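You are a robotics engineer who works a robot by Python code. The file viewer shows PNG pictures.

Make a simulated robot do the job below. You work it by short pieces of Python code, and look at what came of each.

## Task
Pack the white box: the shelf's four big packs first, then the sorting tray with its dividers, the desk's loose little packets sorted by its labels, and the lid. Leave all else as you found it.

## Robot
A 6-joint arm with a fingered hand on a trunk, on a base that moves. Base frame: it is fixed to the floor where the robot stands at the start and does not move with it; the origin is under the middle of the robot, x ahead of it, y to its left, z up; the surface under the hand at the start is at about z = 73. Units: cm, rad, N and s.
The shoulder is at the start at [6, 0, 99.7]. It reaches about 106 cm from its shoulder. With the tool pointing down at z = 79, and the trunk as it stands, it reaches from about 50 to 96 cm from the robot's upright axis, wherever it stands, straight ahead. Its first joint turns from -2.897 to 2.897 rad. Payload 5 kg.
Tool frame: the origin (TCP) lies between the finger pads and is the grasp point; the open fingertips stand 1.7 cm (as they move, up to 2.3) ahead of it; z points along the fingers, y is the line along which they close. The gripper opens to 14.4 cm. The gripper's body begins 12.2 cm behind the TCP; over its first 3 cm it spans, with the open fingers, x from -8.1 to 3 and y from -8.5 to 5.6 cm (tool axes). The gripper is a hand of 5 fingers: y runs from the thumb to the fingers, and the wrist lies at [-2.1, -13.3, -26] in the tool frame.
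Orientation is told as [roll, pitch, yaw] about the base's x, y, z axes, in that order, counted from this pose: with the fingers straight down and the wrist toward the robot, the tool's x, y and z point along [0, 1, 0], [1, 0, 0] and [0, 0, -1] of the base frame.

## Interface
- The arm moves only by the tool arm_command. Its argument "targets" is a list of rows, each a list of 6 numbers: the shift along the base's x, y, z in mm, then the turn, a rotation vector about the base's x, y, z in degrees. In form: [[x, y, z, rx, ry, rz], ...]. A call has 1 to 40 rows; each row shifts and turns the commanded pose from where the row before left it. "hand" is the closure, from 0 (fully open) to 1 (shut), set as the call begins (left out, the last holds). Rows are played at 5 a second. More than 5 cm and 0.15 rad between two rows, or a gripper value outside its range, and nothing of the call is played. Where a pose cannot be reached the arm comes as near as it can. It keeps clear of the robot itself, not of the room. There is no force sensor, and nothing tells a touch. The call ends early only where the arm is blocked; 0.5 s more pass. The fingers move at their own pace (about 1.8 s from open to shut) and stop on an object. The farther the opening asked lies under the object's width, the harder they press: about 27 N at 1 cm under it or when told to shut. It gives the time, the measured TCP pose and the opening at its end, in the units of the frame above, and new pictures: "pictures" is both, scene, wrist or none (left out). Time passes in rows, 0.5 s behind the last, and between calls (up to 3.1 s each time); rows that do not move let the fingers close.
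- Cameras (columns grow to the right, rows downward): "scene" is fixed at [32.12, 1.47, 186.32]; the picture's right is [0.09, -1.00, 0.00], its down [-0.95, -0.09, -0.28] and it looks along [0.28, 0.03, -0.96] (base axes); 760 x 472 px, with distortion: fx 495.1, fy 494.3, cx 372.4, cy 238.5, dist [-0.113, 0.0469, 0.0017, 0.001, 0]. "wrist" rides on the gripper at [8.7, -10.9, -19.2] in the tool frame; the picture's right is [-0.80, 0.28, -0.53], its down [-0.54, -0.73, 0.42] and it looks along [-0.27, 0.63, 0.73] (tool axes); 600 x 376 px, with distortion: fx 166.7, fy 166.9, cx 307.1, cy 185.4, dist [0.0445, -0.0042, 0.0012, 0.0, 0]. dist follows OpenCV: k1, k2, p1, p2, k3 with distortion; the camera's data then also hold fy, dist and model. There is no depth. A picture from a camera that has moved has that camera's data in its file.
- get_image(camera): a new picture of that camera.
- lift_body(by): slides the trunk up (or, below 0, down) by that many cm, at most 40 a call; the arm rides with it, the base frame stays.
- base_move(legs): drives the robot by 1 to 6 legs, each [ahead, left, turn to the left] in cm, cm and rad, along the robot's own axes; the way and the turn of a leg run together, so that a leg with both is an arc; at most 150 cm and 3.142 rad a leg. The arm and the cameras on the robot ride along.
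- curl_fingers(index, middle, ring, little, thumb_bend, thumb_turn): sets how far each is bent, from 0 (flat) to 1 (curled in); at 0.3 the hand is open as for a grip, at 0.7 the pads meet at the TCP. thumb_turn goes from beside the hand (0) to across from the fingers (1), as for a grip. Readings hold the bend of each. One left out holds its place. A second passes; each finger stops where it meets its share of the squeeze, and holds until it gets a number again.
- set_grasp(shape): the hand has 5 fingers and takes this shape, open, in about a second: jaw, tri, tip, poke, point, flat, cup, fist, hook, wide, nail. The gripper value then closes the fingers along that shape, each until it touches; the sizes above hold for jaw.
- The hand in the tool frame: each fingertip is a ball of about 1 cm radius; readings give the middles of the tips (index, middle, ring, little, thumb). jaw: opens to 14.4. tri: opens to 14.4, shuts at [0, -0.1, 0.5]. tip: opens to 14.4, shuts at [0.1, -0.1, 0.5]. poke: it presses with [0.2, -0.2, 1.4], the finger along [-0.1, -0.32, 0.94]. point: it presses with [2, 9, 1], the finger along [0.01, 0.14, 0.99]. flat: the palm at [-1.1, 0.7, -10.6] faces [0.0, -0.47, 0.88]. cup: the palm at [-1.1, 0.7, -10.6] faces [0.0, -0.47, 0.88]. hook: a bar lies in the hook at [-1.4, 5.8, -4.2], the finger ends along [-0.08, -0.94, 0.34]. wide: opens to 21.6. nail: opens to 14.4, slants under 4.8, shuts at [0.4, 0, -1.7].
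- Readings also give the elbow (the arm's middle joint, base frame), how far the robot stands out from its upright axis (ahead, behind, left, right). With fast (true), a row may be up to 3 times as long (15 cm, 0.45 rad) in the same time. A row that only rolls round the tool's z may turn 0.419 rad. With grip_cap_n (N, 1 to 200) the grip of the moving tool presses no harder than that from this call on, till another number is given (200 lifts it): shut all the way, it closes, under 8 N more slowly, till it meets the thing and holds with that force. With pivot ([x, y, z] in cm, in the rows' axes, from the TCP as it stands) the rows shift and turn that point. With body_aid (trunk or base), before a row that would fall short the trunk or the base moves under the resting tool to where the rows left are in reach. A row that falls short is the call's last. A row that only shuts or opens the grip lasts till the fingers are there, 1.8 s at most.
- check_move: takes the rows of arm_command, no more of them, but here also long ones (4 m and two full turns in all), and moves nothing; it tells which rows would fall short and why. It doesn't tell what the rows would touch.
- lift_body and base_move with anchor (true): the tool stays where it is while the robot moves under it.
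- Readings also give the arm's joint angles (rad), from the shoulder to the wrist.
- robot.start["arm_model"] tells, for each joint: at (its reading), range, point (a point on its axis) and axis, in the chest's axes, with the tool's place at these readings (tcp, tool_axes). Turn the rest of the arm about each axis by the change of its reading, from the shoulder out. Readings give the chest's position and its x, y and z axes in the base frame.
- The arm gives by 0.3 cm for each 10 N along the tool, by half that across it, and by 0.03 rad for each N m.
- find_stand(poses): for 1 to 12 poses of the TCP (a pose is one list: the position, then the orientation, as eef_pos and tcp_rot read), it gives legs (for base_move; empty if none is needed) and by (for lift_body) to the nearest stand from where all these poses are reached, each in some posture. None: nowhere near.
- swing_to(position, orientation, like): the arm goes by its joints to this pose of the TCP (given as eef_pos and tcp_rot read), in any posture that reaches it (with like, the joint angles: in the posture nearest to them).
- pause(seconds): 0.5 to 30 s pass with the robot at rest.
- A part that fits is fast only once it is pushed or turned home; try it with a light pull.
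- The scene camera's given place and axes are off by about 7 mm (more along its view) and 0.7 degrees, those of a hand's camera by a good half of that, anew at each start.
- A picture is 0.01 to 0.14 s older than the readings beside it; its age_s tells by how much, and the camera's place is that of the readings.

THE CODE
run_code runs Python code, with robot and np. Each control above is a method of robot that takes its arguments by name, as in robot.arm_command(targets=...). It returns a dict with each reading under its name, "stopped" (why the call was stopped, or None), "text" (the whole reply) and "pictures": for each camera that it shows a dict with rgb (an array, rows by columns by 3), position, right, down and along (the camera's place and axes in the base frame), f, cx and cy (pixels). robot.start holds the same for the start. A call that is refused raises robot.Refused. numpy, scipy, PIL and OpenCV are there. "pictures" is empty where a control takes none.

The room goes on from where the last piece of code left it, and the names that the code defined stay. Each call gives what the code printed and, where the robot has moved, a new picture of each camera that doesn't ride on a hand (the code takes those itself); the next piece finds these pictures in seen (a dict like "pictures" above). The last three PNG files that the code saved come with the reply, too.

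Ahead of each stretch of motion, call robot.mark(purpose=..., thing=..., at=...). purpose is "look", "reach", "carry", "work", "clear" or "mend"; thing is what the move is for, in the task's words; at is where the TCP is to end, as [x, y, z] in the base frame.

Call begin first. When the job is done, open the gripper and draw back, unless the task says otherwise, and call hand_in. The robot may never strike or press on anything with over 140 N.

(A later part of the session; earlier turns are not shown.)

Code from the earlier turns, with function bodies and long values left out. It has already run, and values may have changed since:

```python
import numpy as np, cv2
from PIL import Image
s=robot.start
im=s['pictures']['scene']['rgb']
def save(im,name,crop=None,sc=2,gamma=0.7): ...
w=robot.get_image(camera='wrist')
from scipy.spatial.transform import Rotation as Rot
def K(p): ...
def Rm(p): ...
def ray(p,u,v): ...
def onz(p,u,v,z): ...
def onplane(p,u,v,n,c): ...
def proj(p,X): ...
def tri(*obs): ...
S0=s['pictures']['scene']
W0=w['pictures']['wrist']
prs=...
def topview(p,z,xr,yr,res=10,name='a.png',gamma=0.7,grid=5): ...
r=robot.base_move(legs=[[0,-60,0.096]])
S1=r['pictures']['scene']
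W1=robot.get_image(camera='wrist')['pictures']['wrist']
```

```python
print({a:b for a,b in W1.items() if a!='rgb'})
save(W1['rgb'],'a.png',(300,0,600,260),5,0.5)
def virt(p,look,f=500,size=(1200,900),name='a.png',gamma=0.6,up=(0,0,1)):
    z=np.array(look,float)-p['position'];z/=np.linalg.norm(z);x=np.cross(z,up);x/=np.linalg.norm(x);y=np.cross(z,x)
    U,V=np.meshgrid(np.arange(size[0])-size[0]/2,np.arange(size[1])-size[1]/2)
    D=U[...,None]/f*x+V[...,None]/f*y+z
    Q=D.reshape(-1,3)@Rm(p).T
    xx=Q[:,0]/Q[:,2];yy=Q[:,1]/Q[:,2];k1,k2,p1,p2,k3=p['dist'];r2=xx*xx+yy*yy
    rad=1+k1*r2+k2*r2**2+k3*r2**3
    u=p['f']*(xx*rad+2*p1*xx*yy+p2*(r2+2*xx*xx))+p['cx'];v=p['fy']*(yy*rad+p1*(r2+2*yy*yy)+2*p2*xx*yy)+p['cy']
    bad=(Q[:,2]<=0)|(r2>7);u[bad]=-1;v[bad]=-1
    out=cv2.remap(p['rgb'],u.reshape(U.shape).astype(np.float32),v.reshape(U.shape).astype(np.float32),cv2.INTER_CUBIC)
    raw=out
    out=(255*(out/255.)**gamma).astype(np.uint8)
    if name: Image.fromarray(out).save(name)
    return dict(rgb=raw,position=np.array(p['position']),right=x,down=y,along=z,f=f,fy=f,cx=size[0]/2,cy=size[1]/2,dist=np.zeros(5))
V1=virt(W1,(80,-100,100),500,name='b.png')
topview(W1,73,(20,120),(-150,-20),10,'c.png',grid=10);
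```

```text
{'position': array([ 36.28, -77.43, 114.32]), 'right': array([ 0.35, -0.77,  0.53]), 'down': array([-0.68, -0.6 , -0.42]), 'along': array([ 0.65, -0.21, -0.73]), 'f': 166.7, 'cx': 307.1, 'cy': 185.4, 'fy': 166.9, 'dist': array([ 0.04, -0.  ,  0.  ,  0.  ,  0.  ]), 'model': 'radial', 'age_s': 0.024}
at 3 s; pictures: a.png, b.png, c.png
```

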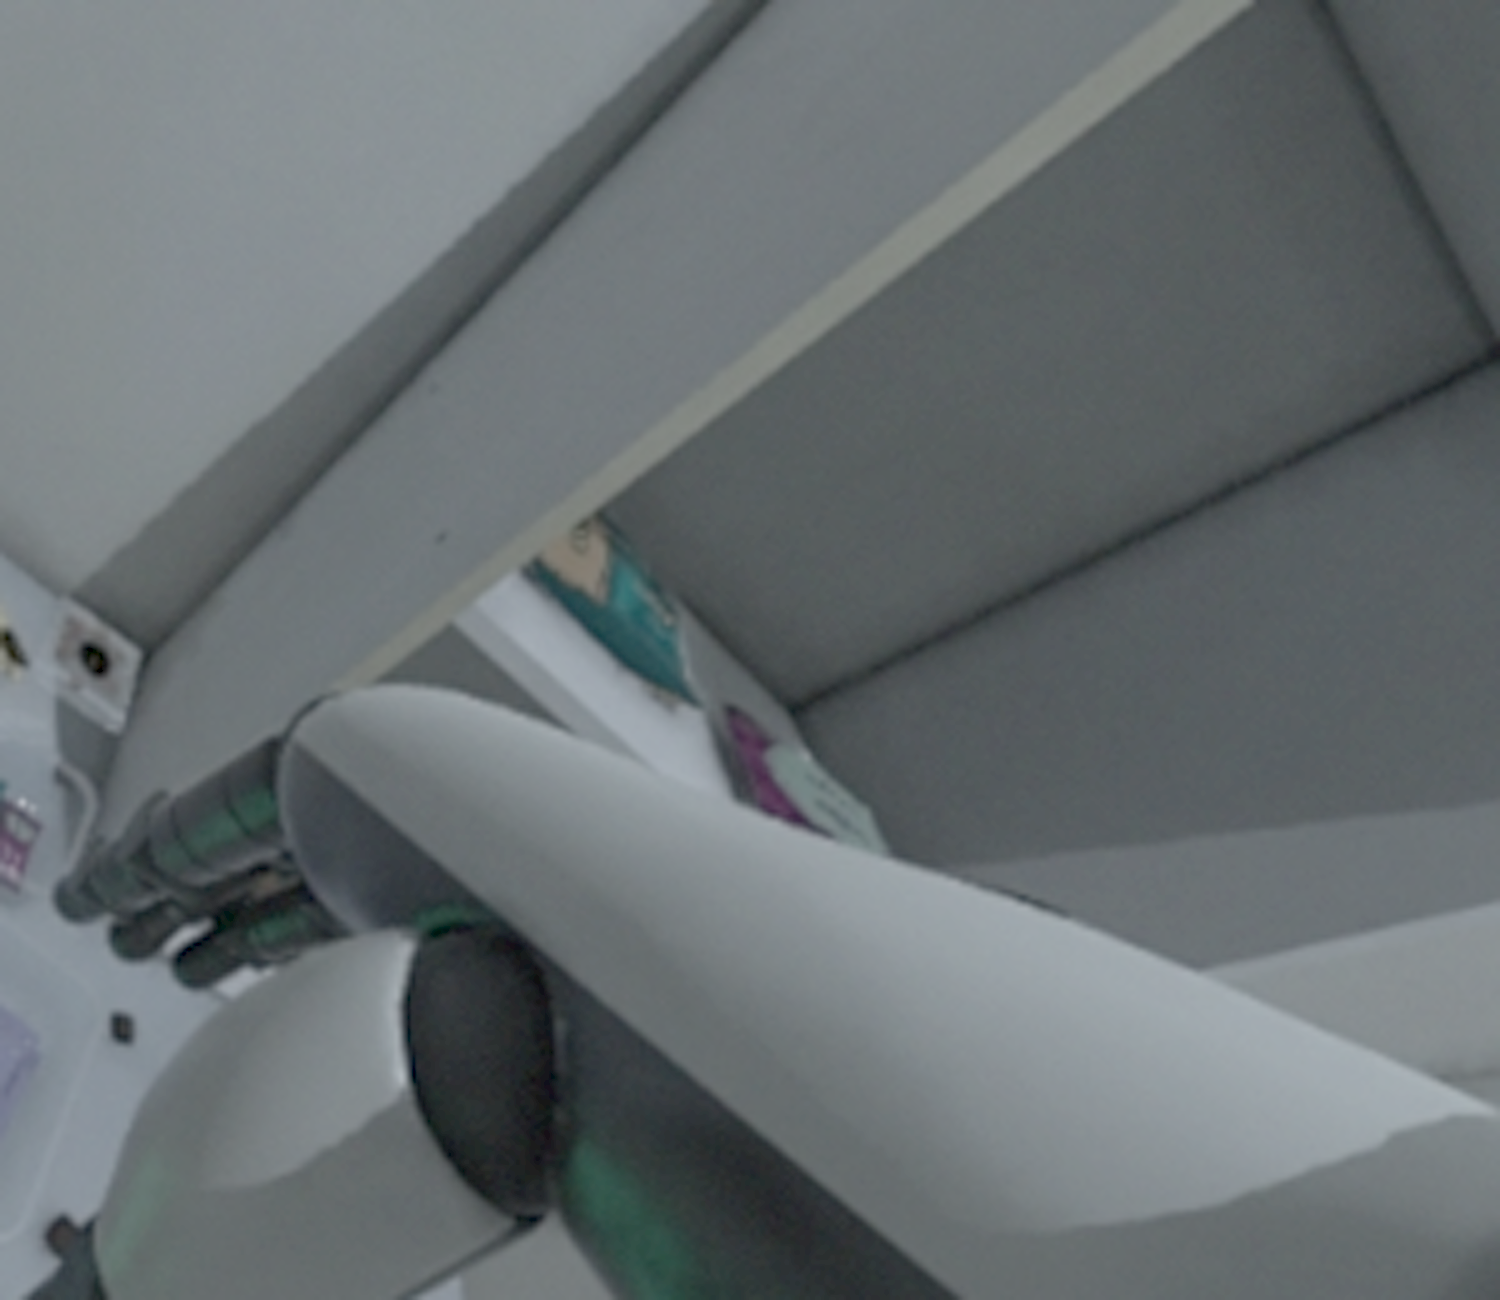

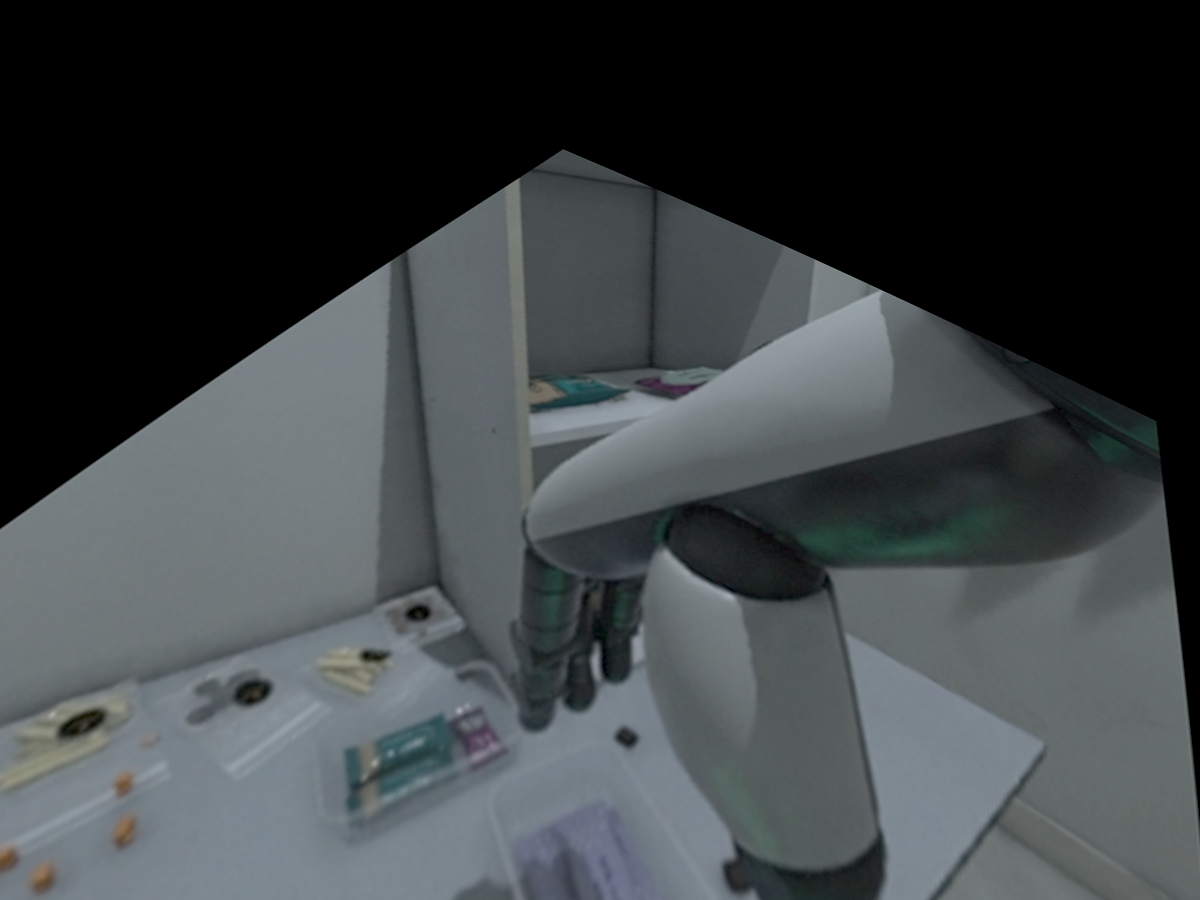

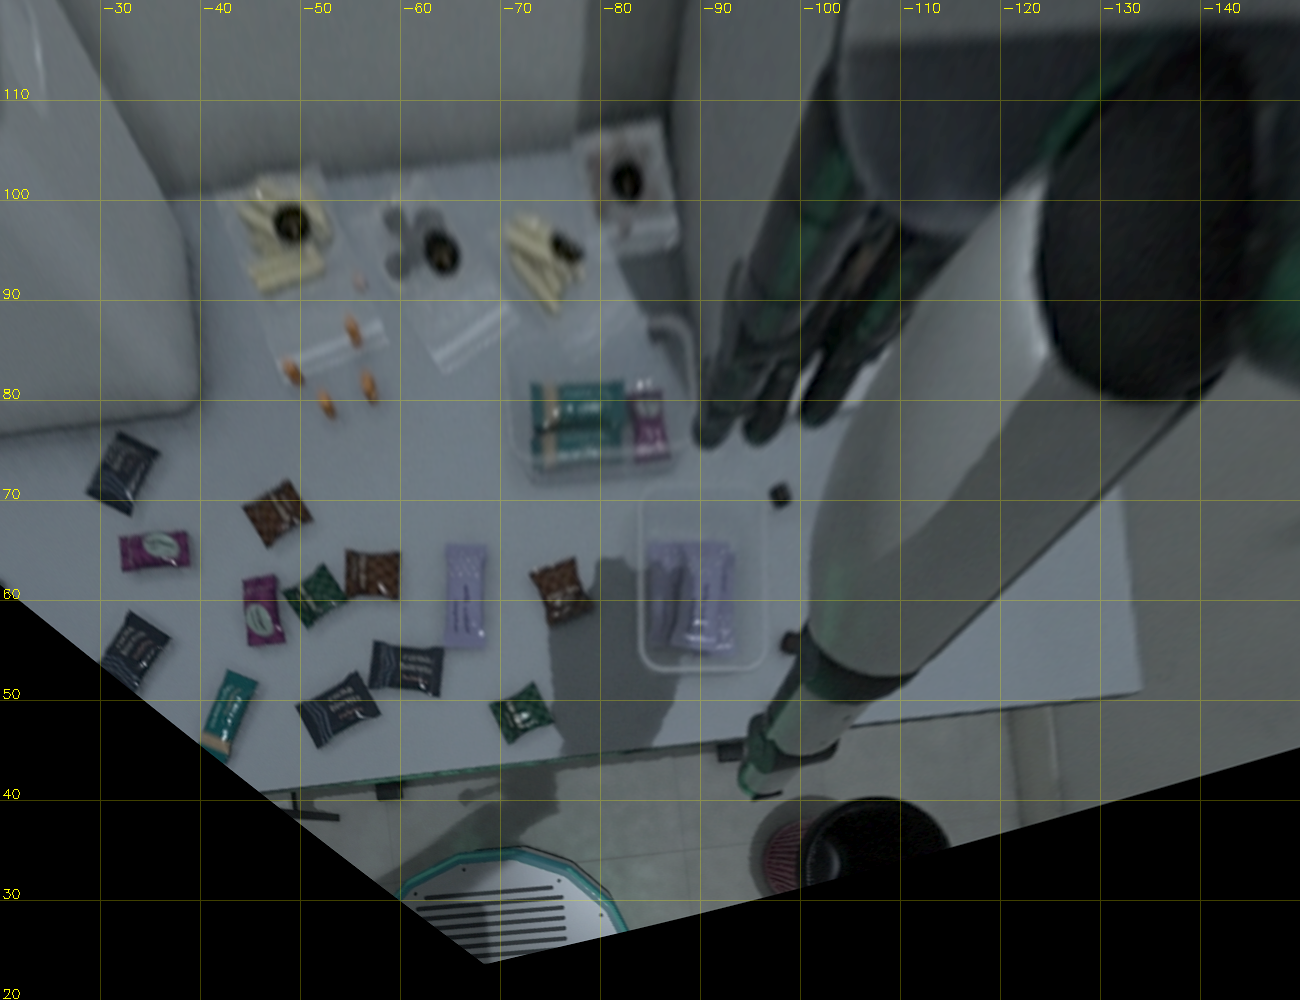

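```python
from scipy.optimize import least_squares
R0=np.array([[0,1,0],[1,0,0],[0,0,-1.]]).T  # columns: tool x,y,z in base
def rpy2R(rpy): return Rot.from_euler('xyz',rpy).as_matrix()@R0
def R2rpy(R): return Rot.from_matrix(R@R0.T).as_euler('xyz')
AM=robot.start['arm_model']
def chest(r): return np.array(r['chest position']),np.array(r['chest axes']).T
def fk(q):
    R=np.eye(3);t=np.zeros(3);pts=[]
    for i in range(7):
        p=np.array(AM['point'][i]);a=np.array(AM['axis'][i]);pts.append(R@p+t)
        if np.linalg.norm(a)>0.5:
            Ri=Rot.from_rotvec(a/np.linalg.norm(a)*(q[i]-AM['at'][i])).as_matrix()
            t=R@(p-Ri@p)+t;R=R@Ri
    return R@np.array(AM['tcp'])+t,R@np.array(AM['tool_axes']).T,np.array(pts)
cur=r
cp,cR=chest(r);p_,R_,pts=fk(r['joint angles']);print(cp+cR@p_,r['eef_pos'],cR@R_,rpy2R(r['tcp_rot']))
for Wp,rr in((W0,s),(W1,r)):
    Rt=rpy2R(rr['tcp_rot']);print(Rt.T@(Wp['position']-rr['eef_pos']),(Rm(Wp)@Rt).round(3).tolist())
def avgimg(cam,n=4):
    ps=[robot.get_image(camera=cam)['pictures'][cam] for i in range(n)]
    p=dict(ps[0]);p['rgb']=np.mean([q['rgb'] for q in ps],0).round().astype(np.uint8)
    print(cam,'noise',np.std(ps[0]['rgb'].astype(float)-ps[1]['rgb']),ps[0]['position'],ps[1]['position'])
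    return p
S1=avgimg('scene',8);W1=avgimg('wrist',8)
save(S1['rgb'],'a.png',(420,80,760,390),4)
```

```text
[ 47.92 -85.01  95.17] [47.83, -85.02, 95.17] [[-0.09  1.   -0.  ]
 [ 1.    0.09  0.  ]
 [ 0.   -0.   -1.  ]] [[-0.08  1.   -0.  ]
 [ 1.    0.08  0.  ]
 [ 0.   -0.   -1.  ]]
[  8.84 -10.97 -19.2 ] [[-0.795, 0.285, -0.535], [-0.543, -0.726, 0.421], [-0.269, 0.626, 0.732]]
[  8.58 -10.9  -19.11] [[-0.795, 0.284, -0.537], [-0.545, -0.725, 0.422], [-0.269, 0.628, 0.731]]
scene noise 1.1141928079429408 [ 32.12   1.47 186.32] [ 32.12   1.47 186.32]
wrist noise 2.754170917709997 [ 36.28 -77.43 114.32] [ 36.28 -77.43 114.32]
at 3 s; pictures: a.png
```

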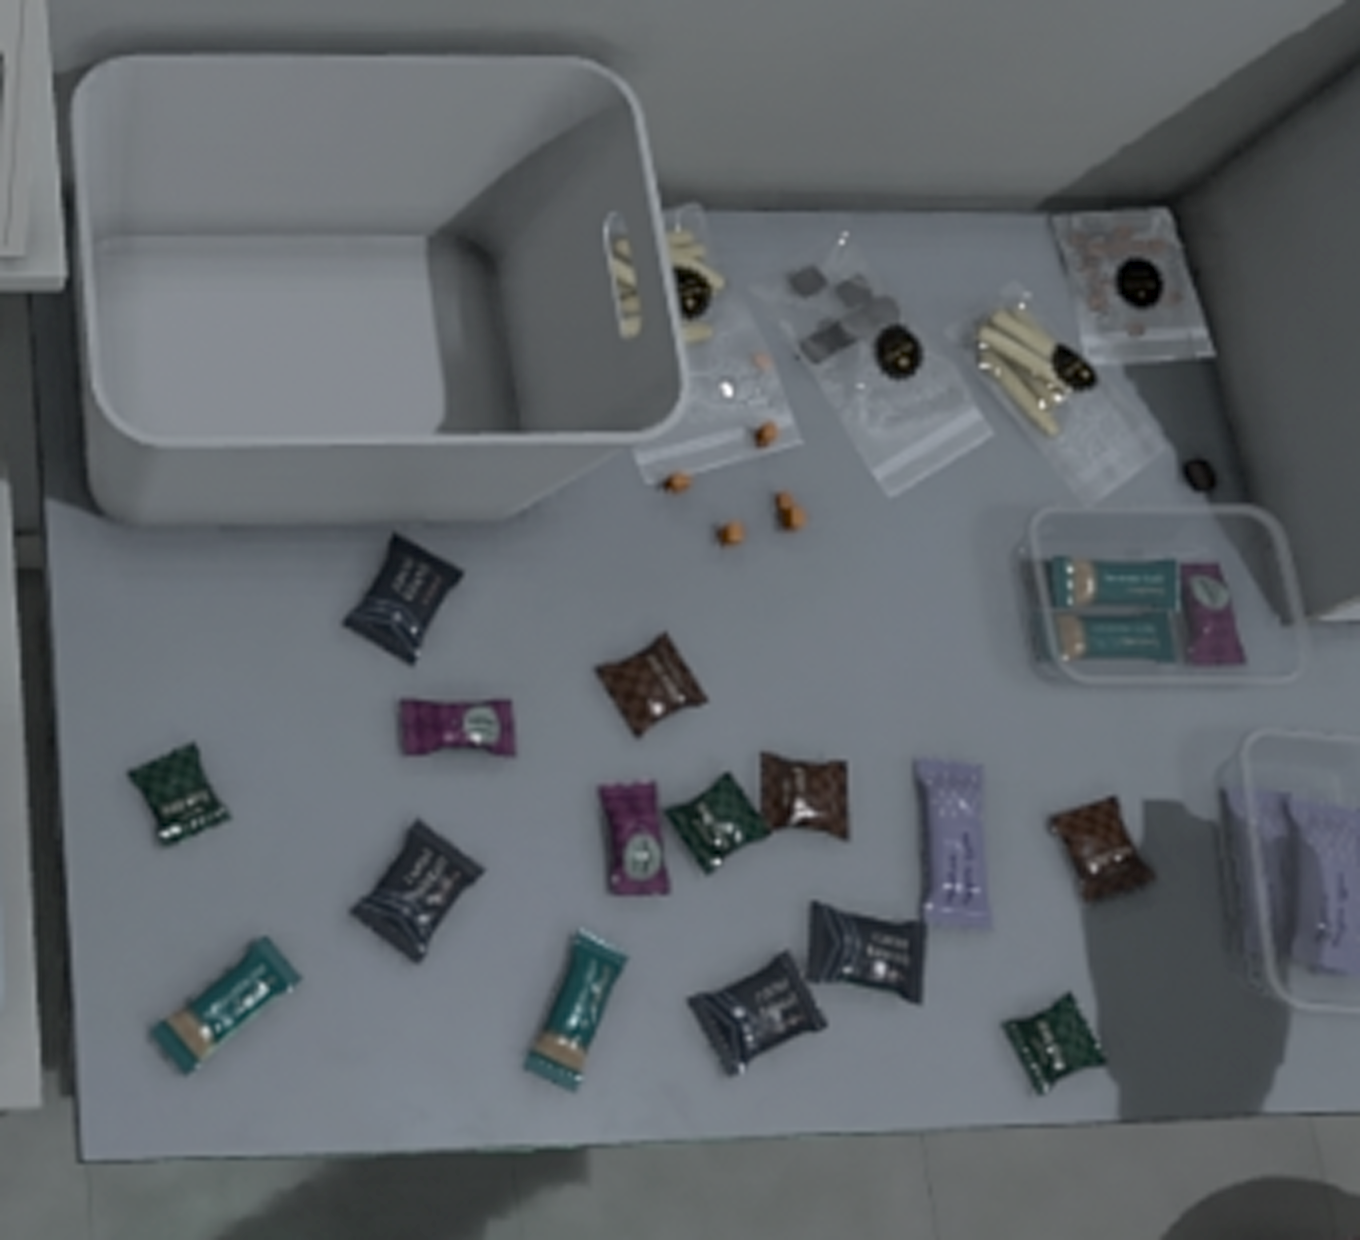

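```python
PK={'lime1':(180,794),'cocoa1':(404,598),'toffee1':(457,727),'cocoa2':(418,890),'coco1':(227,1005),'coco2':(577,1008),'ginger1':(652,685),'toffee2':(635,838),'lime2':(719,822),'ginger2':(804,796),'milk1':(953,843),'cocoa3':(867,952),'cocoa4':(757,1013),'ginger3':(1101,848),'lime3':(1055,1043)}
def unz(pt,crop,sc): return ((pt[0]+0.5)/sc-0.5+crop[0],(pt[1]+0.5)/sc-0.5+crop[1])
PKpx={k:unz(v,(420,80),4) for k,v in PK.items()}
LB={'Lmilk':(700,673),'Lcocoa':(915,670),'Lginger':(1100,667),'Lcoco':(697,890),'Ltoffee':(918,887),'Llime':(1108,884)}
LBpx={k:unz(v,(170,140),5) for k,v in LB.items()}
EX={'bag1':unz((898,352),(420,80),4),'bag2':unz((1138,283),(420,80),4),'tub1':unz((1130,610),(420,80),4)}
def patch(p,c,half,res=8):
    return topview(p,c[2],(c[0]-half,c[0]+half),(c[1]-half,c[1]+half),res,None,1,0)[:int(2*half*res),:int(2*half*res)]
def match(pa,pb,c,cb=None,half=4,srch=4,res=8):
    cb=c if cb is None else cb
    A=patch(pa,c,half,res).astype(np.float32);B=patch(pb,cb,half+srch,res).astype(np.float32)
    A=cv2.GaussianBlur(A,(0,0),1.5);B=cv2.GaussianBlur(B,(0,0),1.5)
    m=cv2.matchTemplate(B,A,cv2.TM_CCOEFF_NORMED);_,mx,_,(j,i)=cv2.minMaxLoc(m)
    if not(0<i<m.shape[0]-1 and 0<j<m.shape[1]-1): return None,0
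    di=0.5*(m[i-1,j]-m[i+1,j])/(m[i-1,j]-2*m[i,j]+m[i+1,j]);dj=0.5*(m[i,j-1]-m[i,j+1])/(m[i,j-1]-2*m[i,j]+m[i,j+1])
    return np.array(cb)+np.array([srch-(i+di)/res,srch-(j+dj)/res,0]),mx
VIEWS={'S':S1,'W0':W0,'W1':W1}
OBS=[]
for k,px in {**PKpx,**LBpx,**EX}.items():
    c=onz(S1,*px,73.7);n=0
    for vn in('W0','W1'):
        q,mx=match(S1,VIEWS[vn],c,half=3.5)
        if q is not None and mx>0.8:
            uv=proj(VIEWS[vn],q)
            if 5<uv[0]<595 and 5<uv[1]<371: OBS.append((k,vn,uv));n+=1;print(k,vn,c,(q-c),round(mx,2))
    if n: OBS.append((k,'S',np.array(px)))
```

```text
cocoa1 W1 [ 70.99 -30.85  73.7 ] [ 1.11 -2.31  0.  ] 0.94
toffee1 W0 [ 63.24 -34.07  73.7 ] [ 1.42 -2.13  0.  ] 0.93
toffee1 W1 [ 63.24 -34.07  73.7 ] [ 1.07 -2.12  0.  ] 0.87
cocoa2 W0 [ 53.29 -31.79  73.7 ] [ 1.11 -2.05  0.  ] 0.97
cocoa2 W1 [ 53.29 -31.79  73.7 ] [ 0.86 -2.27  0.  ] 0.84
coco1 W0 [ 45.77 -20.92  73.7 ] [ 0.93 -1.86  0.  ] 0.87
coco2 W1 [ 47.22 -41.11  73.7 ] [ 1.18 -2.45  0.  ] 0.84
ginger1 W1 [ 66.9  -46.01  73.7 ] [ 1.18 -2.41  0.  ] 0.95
toffee2 W1 [ 57.44 -44.71  73.7 ] [ 1.2  -2.29  0.  ] 0.83
lime2 W1 [ 58.83 -49.84  73.7 ] [ 1.09 -2.4   0.  ] 0.93
ginger2 W1 [ 60.85 -55.14  73.7 ] [ 1.14 -2.44  0.  ] 0.87
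cocoa3 W1 [ 51.81 -58.55  73.7 ] [ 1.08 -2.48  0.  ] 0.9
cocoa4 W1 [ 47.75 -51.76  73.7 ] [ 1.01 -2.36  0.  ] 0.91
ginger3 W1 [ 59.22 -73.58  73.7 ] [ 1.31 -2.69  0.  ] 0.96
lime3 W0 [ 47.36 -69.73  73.7 ] [ 1.13 -2.97  0.  ] 0.87
lime3 W1 [ 47.36 -69.73  73.7 ] [ 1.08 -2.6   0.  ] 0.94
Lmilk W0 [55.44 18.27 73.7 ] [ 0.93 -1.53  0.  ] 0.97
Lcocoa W0 [56.49  8.31 73.7 ] [ 0.97 -1.56  0.  ] 0.98
Lginger W0 [57.41 -0.25 73.7 ] [ 1.02 -1.5   0.  ] 0.96
Ltoffee W0 [46.46  7.15 73.7 ] [ 0.88 -1.58  0.  ] 0.99
Llime W0 [47.38 -1.43 73.7 ] [ 0.93 -1.47  0.  ] 0.85
bag1 W1 [ 90.69 -63.19  73.7 ] [ 2.7  -1.34  0.  ] 0.9
bag2 W1 [ 97.54 -80.24  73.7 ] [ 3.   -2.29  0.  ] 0.86
at 3 s; pictures: none, as the robot has not moved
```

```python
def corr(p,d):
    q=dict(p);R=Rm(p);Rn=Rot.from_rotvec(d[3:6]).as_matrix()@R
    q['position']=np.array(p['position'])+R.T@d[:3];q['right'],q['down'],q['along']=Rn;return q
CAL={'S':np.zeros(6),'W':np.zeros(6)}
def C(p): return corr(p,CAL['S' if p['f']>400 else 'W'])
TOOLOBS=[]  # (view, uv, world point, sigma px)
def BA(verbose=True):
    names=sorted({o[0] for o in OBS});vns=[v for v in VIEWS if VIEWS[v]['f']<400]
    X0=[]
    for n in names:
        ob=[(C(VIEWS[v]),*uv) for k,v,uv in OBS if k==n];X0.append(tri(*ob)[0])
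    x0=np.r_[CAL['S'],CAL['W'],np.zeros(6*len(vns)),np.ravel(X0)]
    idx={n:i for i,n in enumerate(names)}
    byv={v:([idx[k] for k,vv,uv in OBS if vv==v],np.array([uv for k,vv,uv in OBS if vv==v])) for v in VIEWS}
    def cams(x):
        cs={}
        for v in VIEWS:
            if VIEWS[v]['f']>400: cs[v]=corr(VIEWS[v],x[:6])
            else: i=12+6*vns.index(v);cs[v]=corr(VIEWS[v],x[6:12]+x[i:i+6])
        return cs
    def f(x):
        cs=cams(x);X=x[12+6*len(vns):].reshape(-1,3)
        res=[x[:3]/[.5,.5,.8],x[3:6]/0.01,x[6:9]/0.3,x[9:12]/0.005,(x[12:12+6*len(vns)].reshape(-1,6)/[.08,.08,.08,.002,.002,.002]).ravel()]
        for v,(ii,uv) in byv.items():
            if len(ii): res.append(((np.atleast_2d(proj(cs[v],X[ii]))-uv)/0.4).ravel())
        for v,uv,P,sg in TOOLOBS: res.append((proj(cs[v],P)-uv)/sg)
        for grp in PLANES:
            zz=np.array([X[idx[n],2] for n in grp[0] if n in idx]);res.append((zz-zz.mean())/grp[1])
        return np.concatenate(res)
    so=least_squares(f,x0,loss='soft_l1',f_scale=2,x_scale='jac');x=so.x
    CAL['S']=x[:6];CAL['W']=x[6:12];X=x[12+6*len(vns):].reshape(-1,3)
    print('cost',so.cost,len(so.fun),'S',x[:3],np.degrees(x[3:6]),'W',x[6:9],np.degrees(x[9:12]))
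    if verbose:
        for n in names: print(n,X[idx[n]])
    return {n:X[idx[n]] for n in names},cams(x)
PLANES=[(list(PK),0.25),(list(LB),0.05)]
PTS,CAMS=BA()
```

```text
cost 6.200801839904858 128 S [ 0.18 -0.21 -0.44] [-0.24 -0.57  0.3 ] W [-0.11  0.04  0.01] [-0.09  0.28 -0.14]
Lcocoa [57.24  6.99 73.88]
Lginger [58.18 -1.53 73.89]
Llime [48.1 -2.7 73.9]
Lmilk [56.14 16.99 73.89]
Ltoffee [47.16  5.82 73.88]
bag1 [ 91.65 -64.58  74.87]
bag2 [ 98.88 -82.06  74.57]
coco1 [ 46.62 -22.45  73.55]
coco2 [ 48.32 -42.97  73.46]
cocoa1 [ 72.19 -32.49  73.55]
cocoa2 [ 54.17 -33.42  73.61]
cocoa3 [ 52.86 -60.63  73.53]
cocoa4 [ 48.71 -53.69  73.57]
ginger1 [ 68.13 -47.89  73.52]
ginger2 [ 62.01 -57.16  73.54]
ginger3 [ 60.46 -75.95  73.57]
lime2 [ 59.94 -51.77  73.53]
lime3 [ 48.37 -72.    73.55]
toffee1 [ 64.29 -35.7   73.7 ]
toffee2 [ 58.57 -46.55  73.59]
at 3 s; pictures: none, as the robot has not moved
```

```python
cS=C(S1);cW1=C(W1);cW0=C(W0)
def h2(u,v): return ((u+.5)/2-.5,(v+.5)/2-.5)
a=onz(cS,*unz((81,1161),(420,80),4),73);b=onz(cS,*unz((1350,1111),(420,80),4),73);c=onz(cW1,*h2(792,650),73)
print(a,b,c,np.degrees(np.arctan2(b[0]-a[0],a[1]-b[1])),np.degrees(np.arctan2(c[0]-a[0],a[1]-c[1])))
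PSI=np.arctan2(c[0]-a[0],a[1]-c[1])
def setpsi(ps):
    global PSI,RD
    PSI=ps;RD=Rot.from_euler('z',PSI).as_matrix()
setpsi(np.radians(6.0))
def D(p): return np.array(p,float)@RD      # base -> desk-aligned
def B(p): return np.array(p,float)@RD.T
def camD(p):
    q=dict(p)
    for k in('position','right','down','along'): q[k]=D(p[k])
    return q
dS=camD(cS);dW1=camD(cW1);dW0=camD(cW0)
print('desk',D(a),D(b),D(c),'back',onz(dS,*unz((900,212),(420,80),4),73))
print('shelf bottom left front',onz(dS,*unz((1297,621),(420,80),4),73),'back',onz(dS,*unz((1178,205),(420,80),4),73))
topview(dS,73,(20,110),(-110,50),9,'a.png',grid=10)
def planeview(p,axis,val,hr,zr,res=10,name='a.png',gamma=0.6,grid=5):
    # vertical plane: axis 0 -> x=val (horizontal coordinate y), axis 1 -> y=val (horizontal coordinate x)
    q=dict(p)
    M=np.array([[0,0,1],[0,1,0],[-1,0,0.]]) if axis==0 else np.array([[0,0,1],[1,0,0],[0,1,0.]])
    for k in('position','right','down','along'): q[k]=M@np.array(p[k])
    return topview(q,-val if axis==0 else val,zr,hr,res,name,gamma,grid)
planeview(dW1,0,67,(-150,-80),(65,145),10,'b.png');
```

```text
[ 37.22 -14.68  73.  ] [ 45.88 -90.64  73.  ] [  50.78 -133.11   73.  ] 6.5033212959991324 6.531252201393627
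desk [ 35.48 -18.49  73.  ] [ 36.16 -94.94  73.  ] [  36.59 -137.69   73.  ] back [ 95.63 -77.18  73.  ]
shelf bottom left front [ 66.7  -98.73  73.  ] back [ 96.56 -97.56  73.  ]
at 3 s; pictures: a.png, b.png
```

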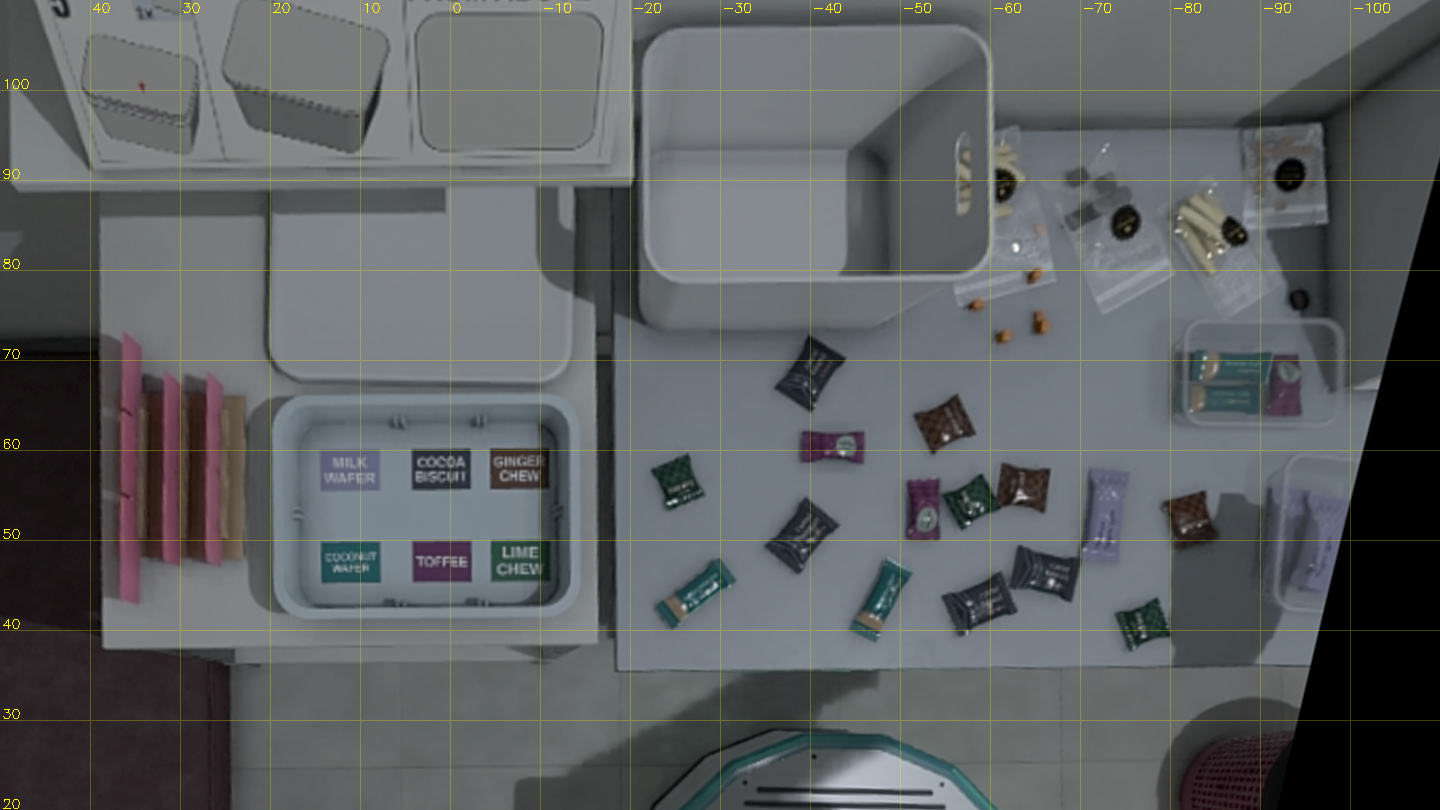

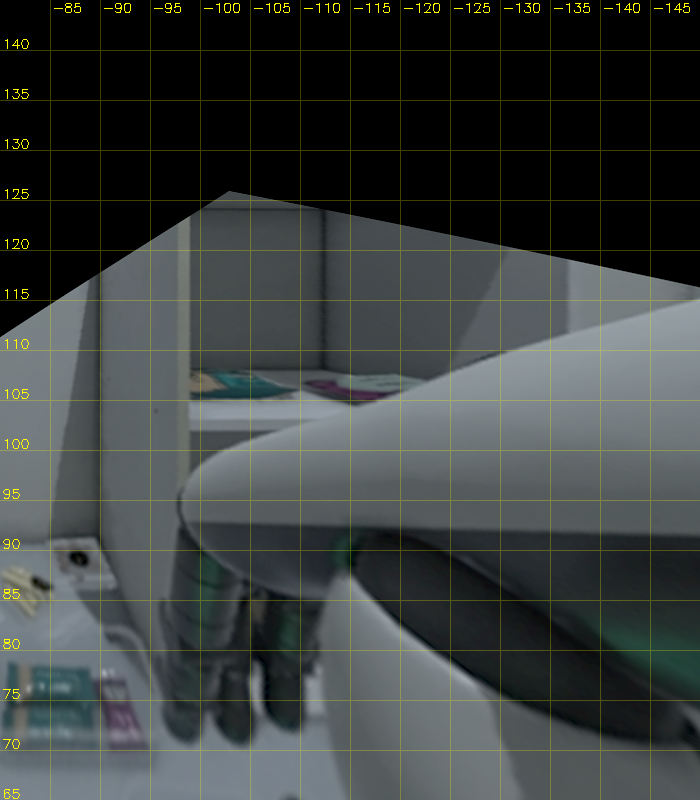

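```python
setpsi(np.radians(6.5))
from scipy.spatial.transform import Slerp
def Rz(a): return Rot.from_euler('z',a,degrees=True).as_matrix()
def Ry(a): return Rot.from_euler('y',a,degrees=True).as_matrix()
def Rx(a): return Rot.from_euler('x',a,degrees=True).as_matrix()
def ori(yaw=0,lean=0,roll=0): return Rz(yaw)@Ry(-lean)@Rx(roll)@R0   # desk frame; lean>0: fingers tip forward
def poseD(r=None):
    r=r or cur
    return D(r['eef_pos']),RD.T@rpy2R(r['tcp_rot'])
def sync():
    global CMD
    CMD=poseD()
sync()
def mkrows(wps,start=None,v=4.0,w=7.5):
    p,R=start or CMD;rows=[]
    for wp in wps:
        p2=np.array(wp[0],float) if wp[0] is not None else p;R2=wp[1] if len(wp)>1 and wp[1] is not None else R
        vv=wp[2] if len(wp)>2 else v
        rv=Rot.from_matrix(R2@R.T).as_rotvec(degrees=True)
        n=max(1,int(np.ceil(max(np.linalg.norm(p2-p)/vv,np.linalg.norm(rv)/(w*min(1,max(vv,1.0)/2.5)))-1e-6)))
        rows+= [list(np.r_[B(p2-p)*10/n,B(rv)/n])]*n
        p,R=p2,R2
    return [[float(x) for x in r_] for r_ in rows],(p,R)
def chk(wps,start=None):
    p,R=CMD;rows=[]
    for wp in wps:
        p2=np.array(wp[0],float) if wp[0] is not None else p;R2=wp[1] if len(wp)>1 and wp[1] is not None else R
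        rows.append([float(x) for x in np.r_[B(p2-p)*10,B(Rot.from_matrix(R2@R.T).as_rotvec(degrees=True))]]);p,R=p2,R2
    o=robot.check_move(targets=rows);print(o['text']);return o
def brief(r=None):
    r=r or cur;p,R=poseD(r)
    print('t',r['clock'],'tcp',p,'err',p-CMD[0],'rot err',Rot.from_matrix(R@CMD[1].T).as_rotvec(degrees=True),'open',r['opening'],'q',r['joint angles'],'trunk',r['trunk travel left (down, up)'],'STOP' if r['stopped'] else '',r['stopped'] or '')
def go(wps,hand=None,v=4.0,w=7.5,quiet=False,**kw):
    global cur,CMD
    rows,end=mkrows(wps,None,v,w)
    while rows:
        a=dict(kw)
        if hand is not None: a['hand']=float(hand)
        cur=robot.arm_command(targets=rows[:40],**a);rows=rows[40:]
        if cur['stopped']:
            print(cur['text']);CMD=end;brief();sync();return False
    CMD=end
    if not quiet: brief()
    return True
def mark(purpose,thing,at): robot.mark(purpose=purpose,thing=thing,at=[round(float(x),1) for x in B(at)])
def wrist(n=4):
    ps=[robot.get_image(camera='wrist')['pictures']['wrist'] for i in range(n)]
    p=dict(ps[-1]);p['rgb']=np.mean([q['rgb'] for q in ps],0).round().astype(np.uint8);return p
def scene(n=4):
    ps=[robot.get_image(camera='scene')['pictures']['scene'] for i in range(n)]
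    p=dict(ps[-1]);p['rgb']=np.mean([q['rgb'] for q in ps],0).round().astype(np.uint8);return p
def dc(p): return camD(C(p))
CAMT=np.array([8.7,-10.93,-19.17]);CAMR=np.array([[-0.795,0.2845,-0.536],[-0.544,-0.7255,0.4215],[-0.269,0.627,0.7315]])
def wcam(p,R):
    q=dict(W1);q['position']=np.array(p)+R@CAMT;q['right'],q['down'],q['along']=CAMR@R.T;return q
HP=np.array([(622,360),(650,330),(712,292),(735,277),(790,277),(900,320),(1050,380),(1200,452),(1200,752),(1110,752),(980,670),(880,560),(822,487),(700,555),(650,575),(625,600),(560,618),(545,590),(580,535),(635,495),(645,450),(680,400),(645,380)],np.float32)/2
def vis(p,R,P):
    c=wcam(p,R);uv=np.atleast_2d(proj(c,P));dz=(np.atleast_2d(P)-c['position'])@c['along']
    return np.array([d>0 and 3<u<597 and 3<v<373 and cv2.pointPolygonTest(HP,(float(u),float(v)),False)<0 for (u,v),d in zip(uv,dz)])
def ik(p,R,q0=None,ch=None):
    cp,cR=ch or chest(cur);pt=cR.T@(B(p)-cp);Rt=cR.T@RD@R
    q0=np.array(cur['joint angles'] if q0 is None else q0,float);ii=[0,1,3,4,5,6]
    lo=np.array([AM['range'][i][0] for i in ii]);hi=np.array([AM['range'][i][1] for i in ii])
    def f(x):
        q=np.zeros(7);q[ii]=x;a,b,_=fk(q);return np.r_[a-pt,30*Rot.from_matrix(b@Rt.T).as_rotvec()]
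    so=least_squares(f,np.clip(q0[ii],lo+1e-4,hi-1e-4),bounds=(lo,hi));q=np.zeros(7);q[ii]=so.x
    pts=fk(q)[2]@cR.T+cp
    return q,float(np.linalg.norm(so.fun)),D(pts)
T=np.array([(x,y,z) for x in(68,80,90) for y in(-101,-110,-118,-126,-134) for z in(76,105)])
print(CMD[0],D(cur['chest position']))
for p in[(45,-115,98),(48,-120,102),(50,-112,104)]:
  for yaw in(0,-15,-25,-35):
    for lean in(10,20):
        R=ori(yaw,lean);q,e,pts=ik(p,R);print(p,yaw,lean,vis(p,R,T).sum(),len(T),round(e,2),q,wcam(p,R)['position'])
```

```text
[ 37.9  -89.89  95.17] [ -4.16 -60.4   99.59]
(45, -115, 98) 0 10 26 30 0.0 [ 1.12  0.54  0.    1.29  0.5   1.28 -1.83] [  30.91 -106.3   114.98]
(45, -115, 98) 0 20 25 30 0.0 [ 1.18  0.51  0.    1.41  0.74  1.27 -2.05] [  28.17 -106.3   112.28]
(45, -115, 98) -15 10 29 30 0.0 [ 1.09  0.41  0.    1.48  0.58  0.97 -1.56] [  33.64 -102.95  114.98]
(45, -115, 98) -15 20 29 30 0.0 [ 1.14  0.37  0.    1.62  0.92  0.93 -1.87] [  31.   -102.24  112.28]
(45, -115, 98) -25 10 29 30 0.0 [ 1.05  0.35  0.    1.57  0.58  0.78 -1.33] [  35.9  -101.16  114.98]
(45, -115, 98) -25 20 30 30 0.0 [ 1.09  0.29  0.    1.73  1.02  0.7  -1.73] [  33.43 -100.    112.28]
(45, -115, 98) -35 10 28 30 0.0 [ 1.    0.29  0.    1.64  0.49  0.6  -1.03] [ 38.45 -99.79 114.98]
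(45, -115, 98) -35 20 29 30 0.0 [ 1.04  0.23  0.    1.81  1.09  0.47 -1.55] [ 36.21 -98.22 112.28]
(48, -120, 102) 0 10 27 30 0.0 [ 1.11  0.74  0.    0.87  0.36  1.46 -1.72] [  33.91 -111.3   118.98]
(48, -120, 102) 0 20 26 30 0.0 [ 1.16  0.68  0.    1.05  0.62  1.37 -1.89] [  31.17 -111.3   116.28]
(48, -120, 102) -15 10 29 30 0.0 [ 1.08  0.58  0.    1.13  0.43  1.12 -1.44] [  36.64 -107.95  118.98]
(48, -120, 102) -15 20 29 30 0.0 [ 1.12  0.51  0.    1.32  0.76  1.01 -1.69] [  34.   -107.24  116.28]
(48, -120, 102) -25 10 30 30 0.0 [ 1.05  0.5   0.    1.25  0.41  0.93 -1.21] [  38.9  -106.16  118.98]
(48, -120, 102) -25 20 30 30 0.0 [ 1.08  0.42  0.    1.45  0.81  0.77 -1.51] [  36.43 -105.    116.28]
(48, -120, 102) -35 10 28 30 0.0 [ 1.    0.44  0.    1.34  0.32  0.76 -0.92] [  41.45 -104.79  118.98]
(48, -120, 102) -35 20 30 30 0.0 [ 1.03  0.36  0.    1.54  0.79  0.55 -1.27] [  39.21 -103.22  116.28]
(50, -112, 104) 0 10 22 30 0.0 [ 1.03  0.5   0.    1.2   0.42  1.31 -1.66] [  35.91 -103.3   120.98]
(50, -112, 104) 0 20 22 30 0.0 [ 1.08  0.46  0.    1.35  0.69  1.24 -1.87] [  33.17 -103.3   118.28]
(50, -112, 104) -15 10 27 30 0.0 [ 0.98  0.38  0.    1.38  0.45  1.01 -1.35] [ 38.64 -99.95 120.98]
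(50, -112, 104) -15 20 27 30 0.0 [ 1.03  0.31  0.    1.55  0.81  0.9  -1.63] [ 36.   -99.24 118.28]
(50, -112, 104) -25 10 28 30 0.0 [ 0.95  0.31  0.    1.47  0.39  0.83 -1.09] [ 40.9  -98.16 120.98]
(50, -112, 104) -25 20 28 30 0.0 [ 0.98  0.24  0.    1.65  0.82  0.67 -1.42] [ 38.43 -97.   118.28]
(50, -112, 104) -35 10 29 30 0.0 [ 0.9   0.27  0.    1.53  0.24  0.68 -0.75] [ 43.45 -96.79 120.98]
(50, -112, 104) -35 20 29 30 0.0 [ 0.92  0.19  0.    1.72  0.72  0.45 -1.09] [ 41.21 -95.22 118.28]
at 3 s; pictures: none, as the robot has not moved
```

```python
mark('reach',"the shelf's big packs",(48,-119,104))
go([((48,-119,104),ori(-22,18))])
W2=wrist(6);dW2=dc(W2)
save(W2['rgb'],'a.png',None,2.5,0.6)
V=virt(dW2,(80,-118,95),600,(1000,1100),'b.png')
```

```text
t 6.3 tcp [  48.   -119.04  103.89] err [ 0.   -0.04 -0.11] rot err [-0.24 -0.02  0.07] open 14.39 q [1.08, 0.417, 0.0, 1.391, 0.696, 0.873, -1.473] trunk [-40.6, 18.4]
at 6 s; pictures: scene, a.png, b.png
```

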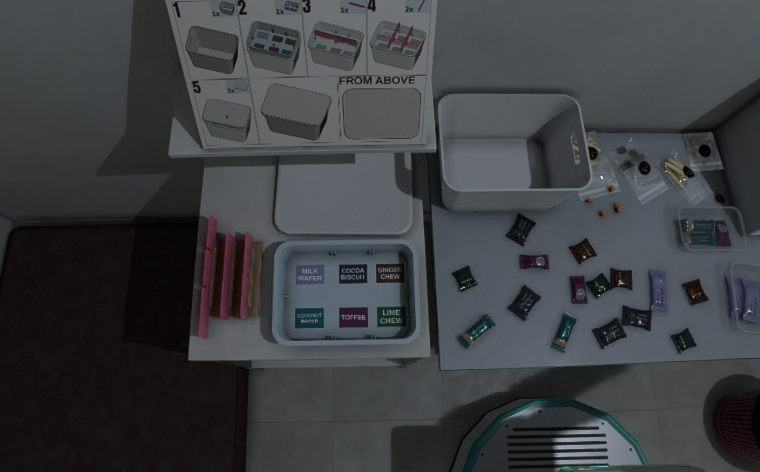

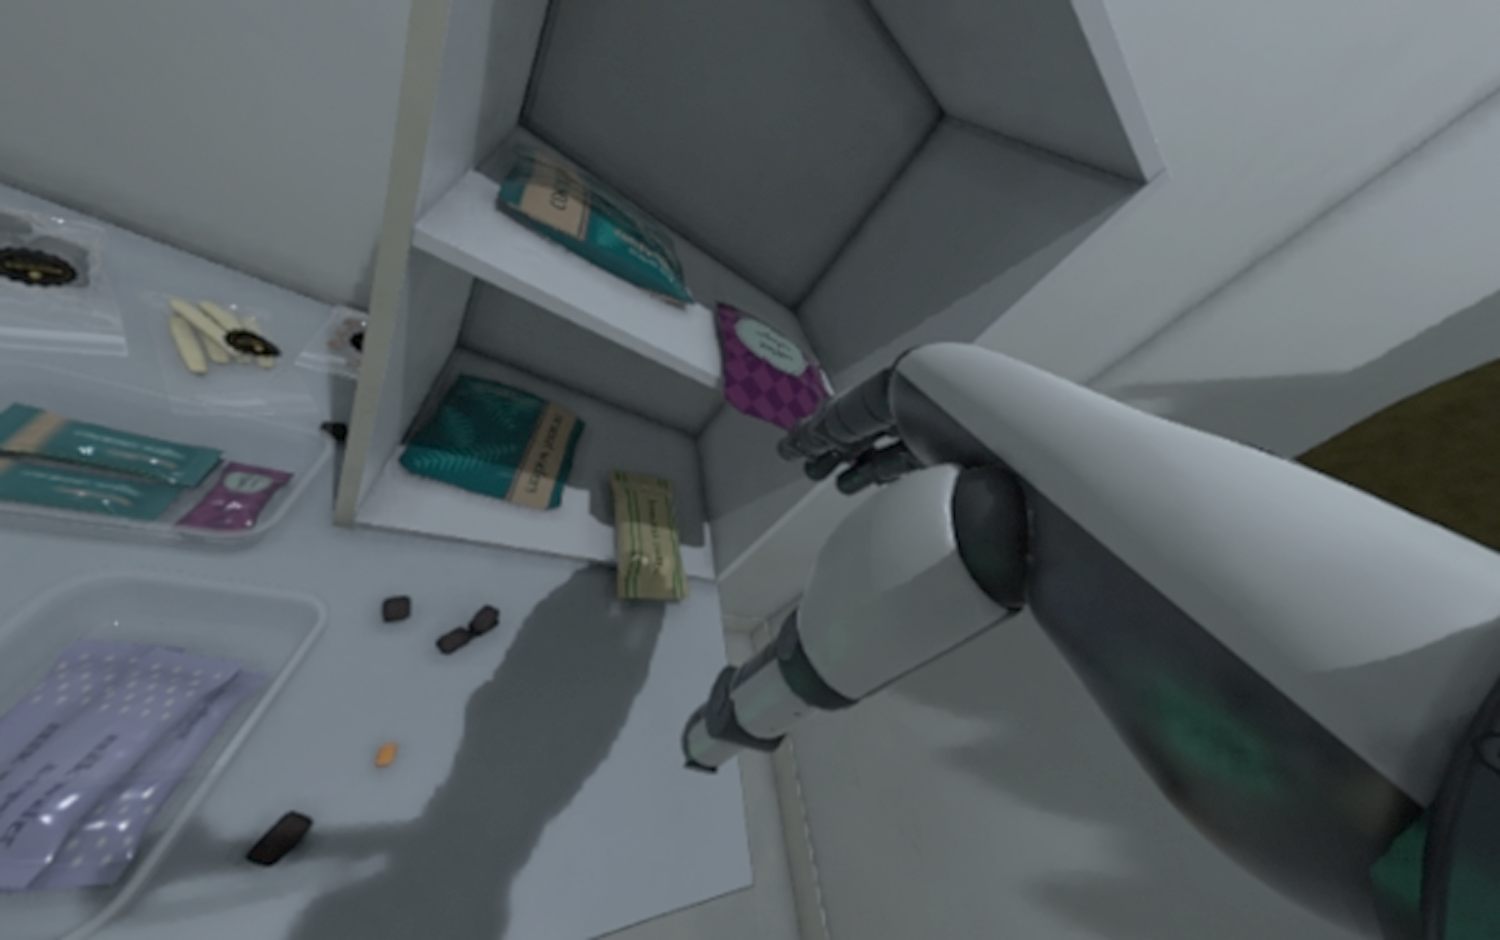

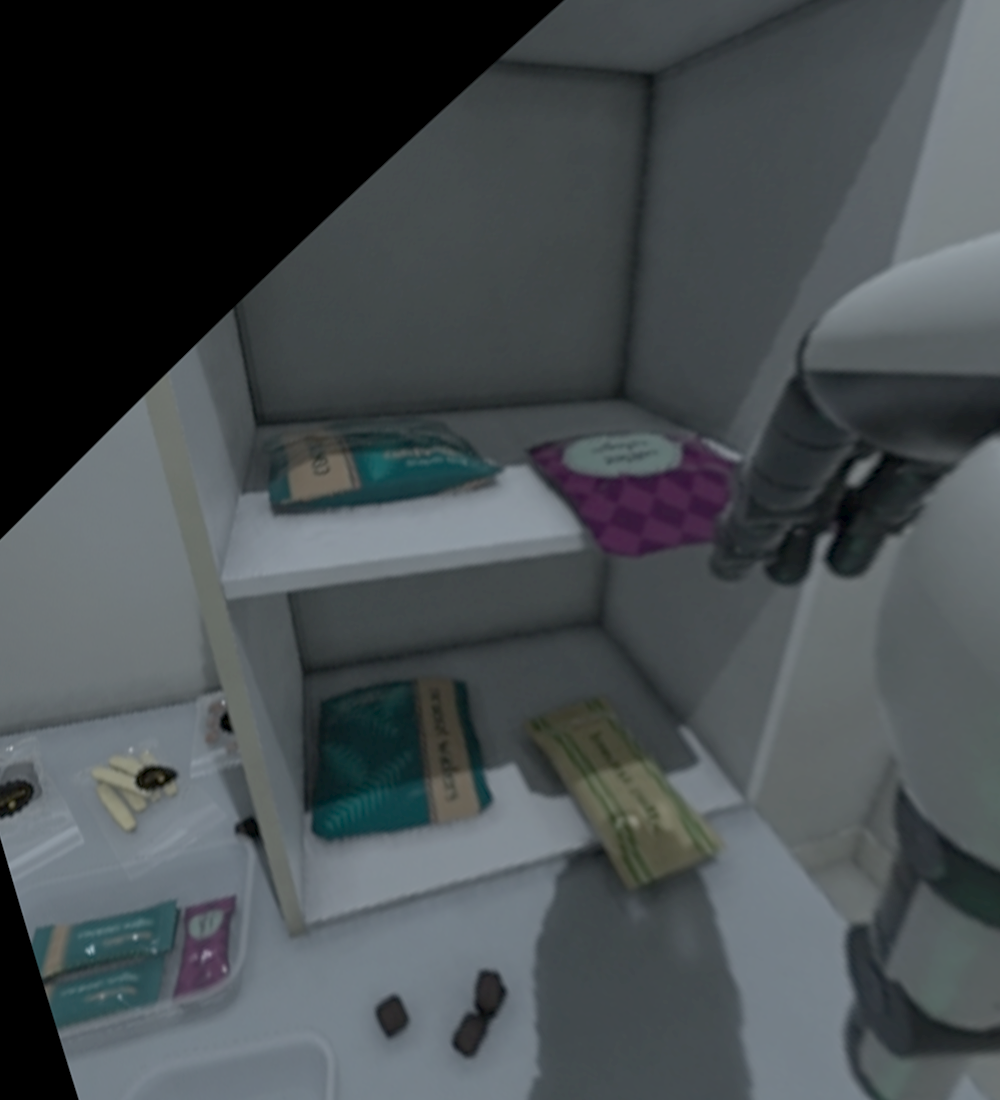

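```python
dW1=dc(W1);dS=dc(S1);dW0=dc(W0)
print(dW2['position'])
for n,uv,z in[('LF bottom',(297,935),73),('LF bottom inner',(305,922),74.2),('RF bottom',(745,803),74.2),('LB',(305,672),74.2),('RB',(603,624),74.2)]: print(n,onz(V,*uv,z))
X0=onz(V,297,935,73)[0]
for n,uv in[('board L top',(224,582)),('board L under',(228,597)),('board R top',(583,532)),('right panel inner',(905,230))]: print(n,onplane(V,*uv,(1,0,0),X0))
XB=onz(V,603,624,74.2)[0]
for n,uv in[('back LB',(257,423)),('back RB',(624,399)),('back RT',(651,74))]: print(n,onplane(V,*uv,(1,0,0),XB))
for uv in[(1143,181),(1166,171),(1100,50)]: print('top front',onplane(dW2,uv[0]/2.5,uv[1]/2.5,(1,0,0),X0))
topview(dW2,105,(55,100),(-142,-95),22,'a.png',0.6)
topview(dW2,76,(45,100),(-142,-90),20,'b.png',0.6)
topview(dW1,105,(55,100),(-142,-95),22,'c.png',0.6);
```

```text
[  36.19 -104.8   118.64]
LF bottom [ 65.74 -98.03  73.  ]
LF bottom inner [ 65.76 -98.77  74.2 ]
RF bottom [  65.38 -136.33   74.2 ]
LB [ 95.59 -99.12  74.2 ]
RB [  94.57 -136.4    74.2 ]
board L top [ 65.74 -98.92 103.05]
board L under [ 65.74 -98.93 102.15]
board R top [  65.74 -118.88  103.13]
right panel inner [  65.74 -137.1   119.13]
back LB [ 94.57 -99.11 103.72]
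back RB [  94.57 -136.36  103.4 ]
back RT [  94.57 -136.01  131.38]
top front [  65.74 -136.47  131.55]
top front [  65.74 -137.3   132.78]
top front [  65.74 -126.15  132.05]
at 6 s; pictures: a.png, b.png, c.png
```

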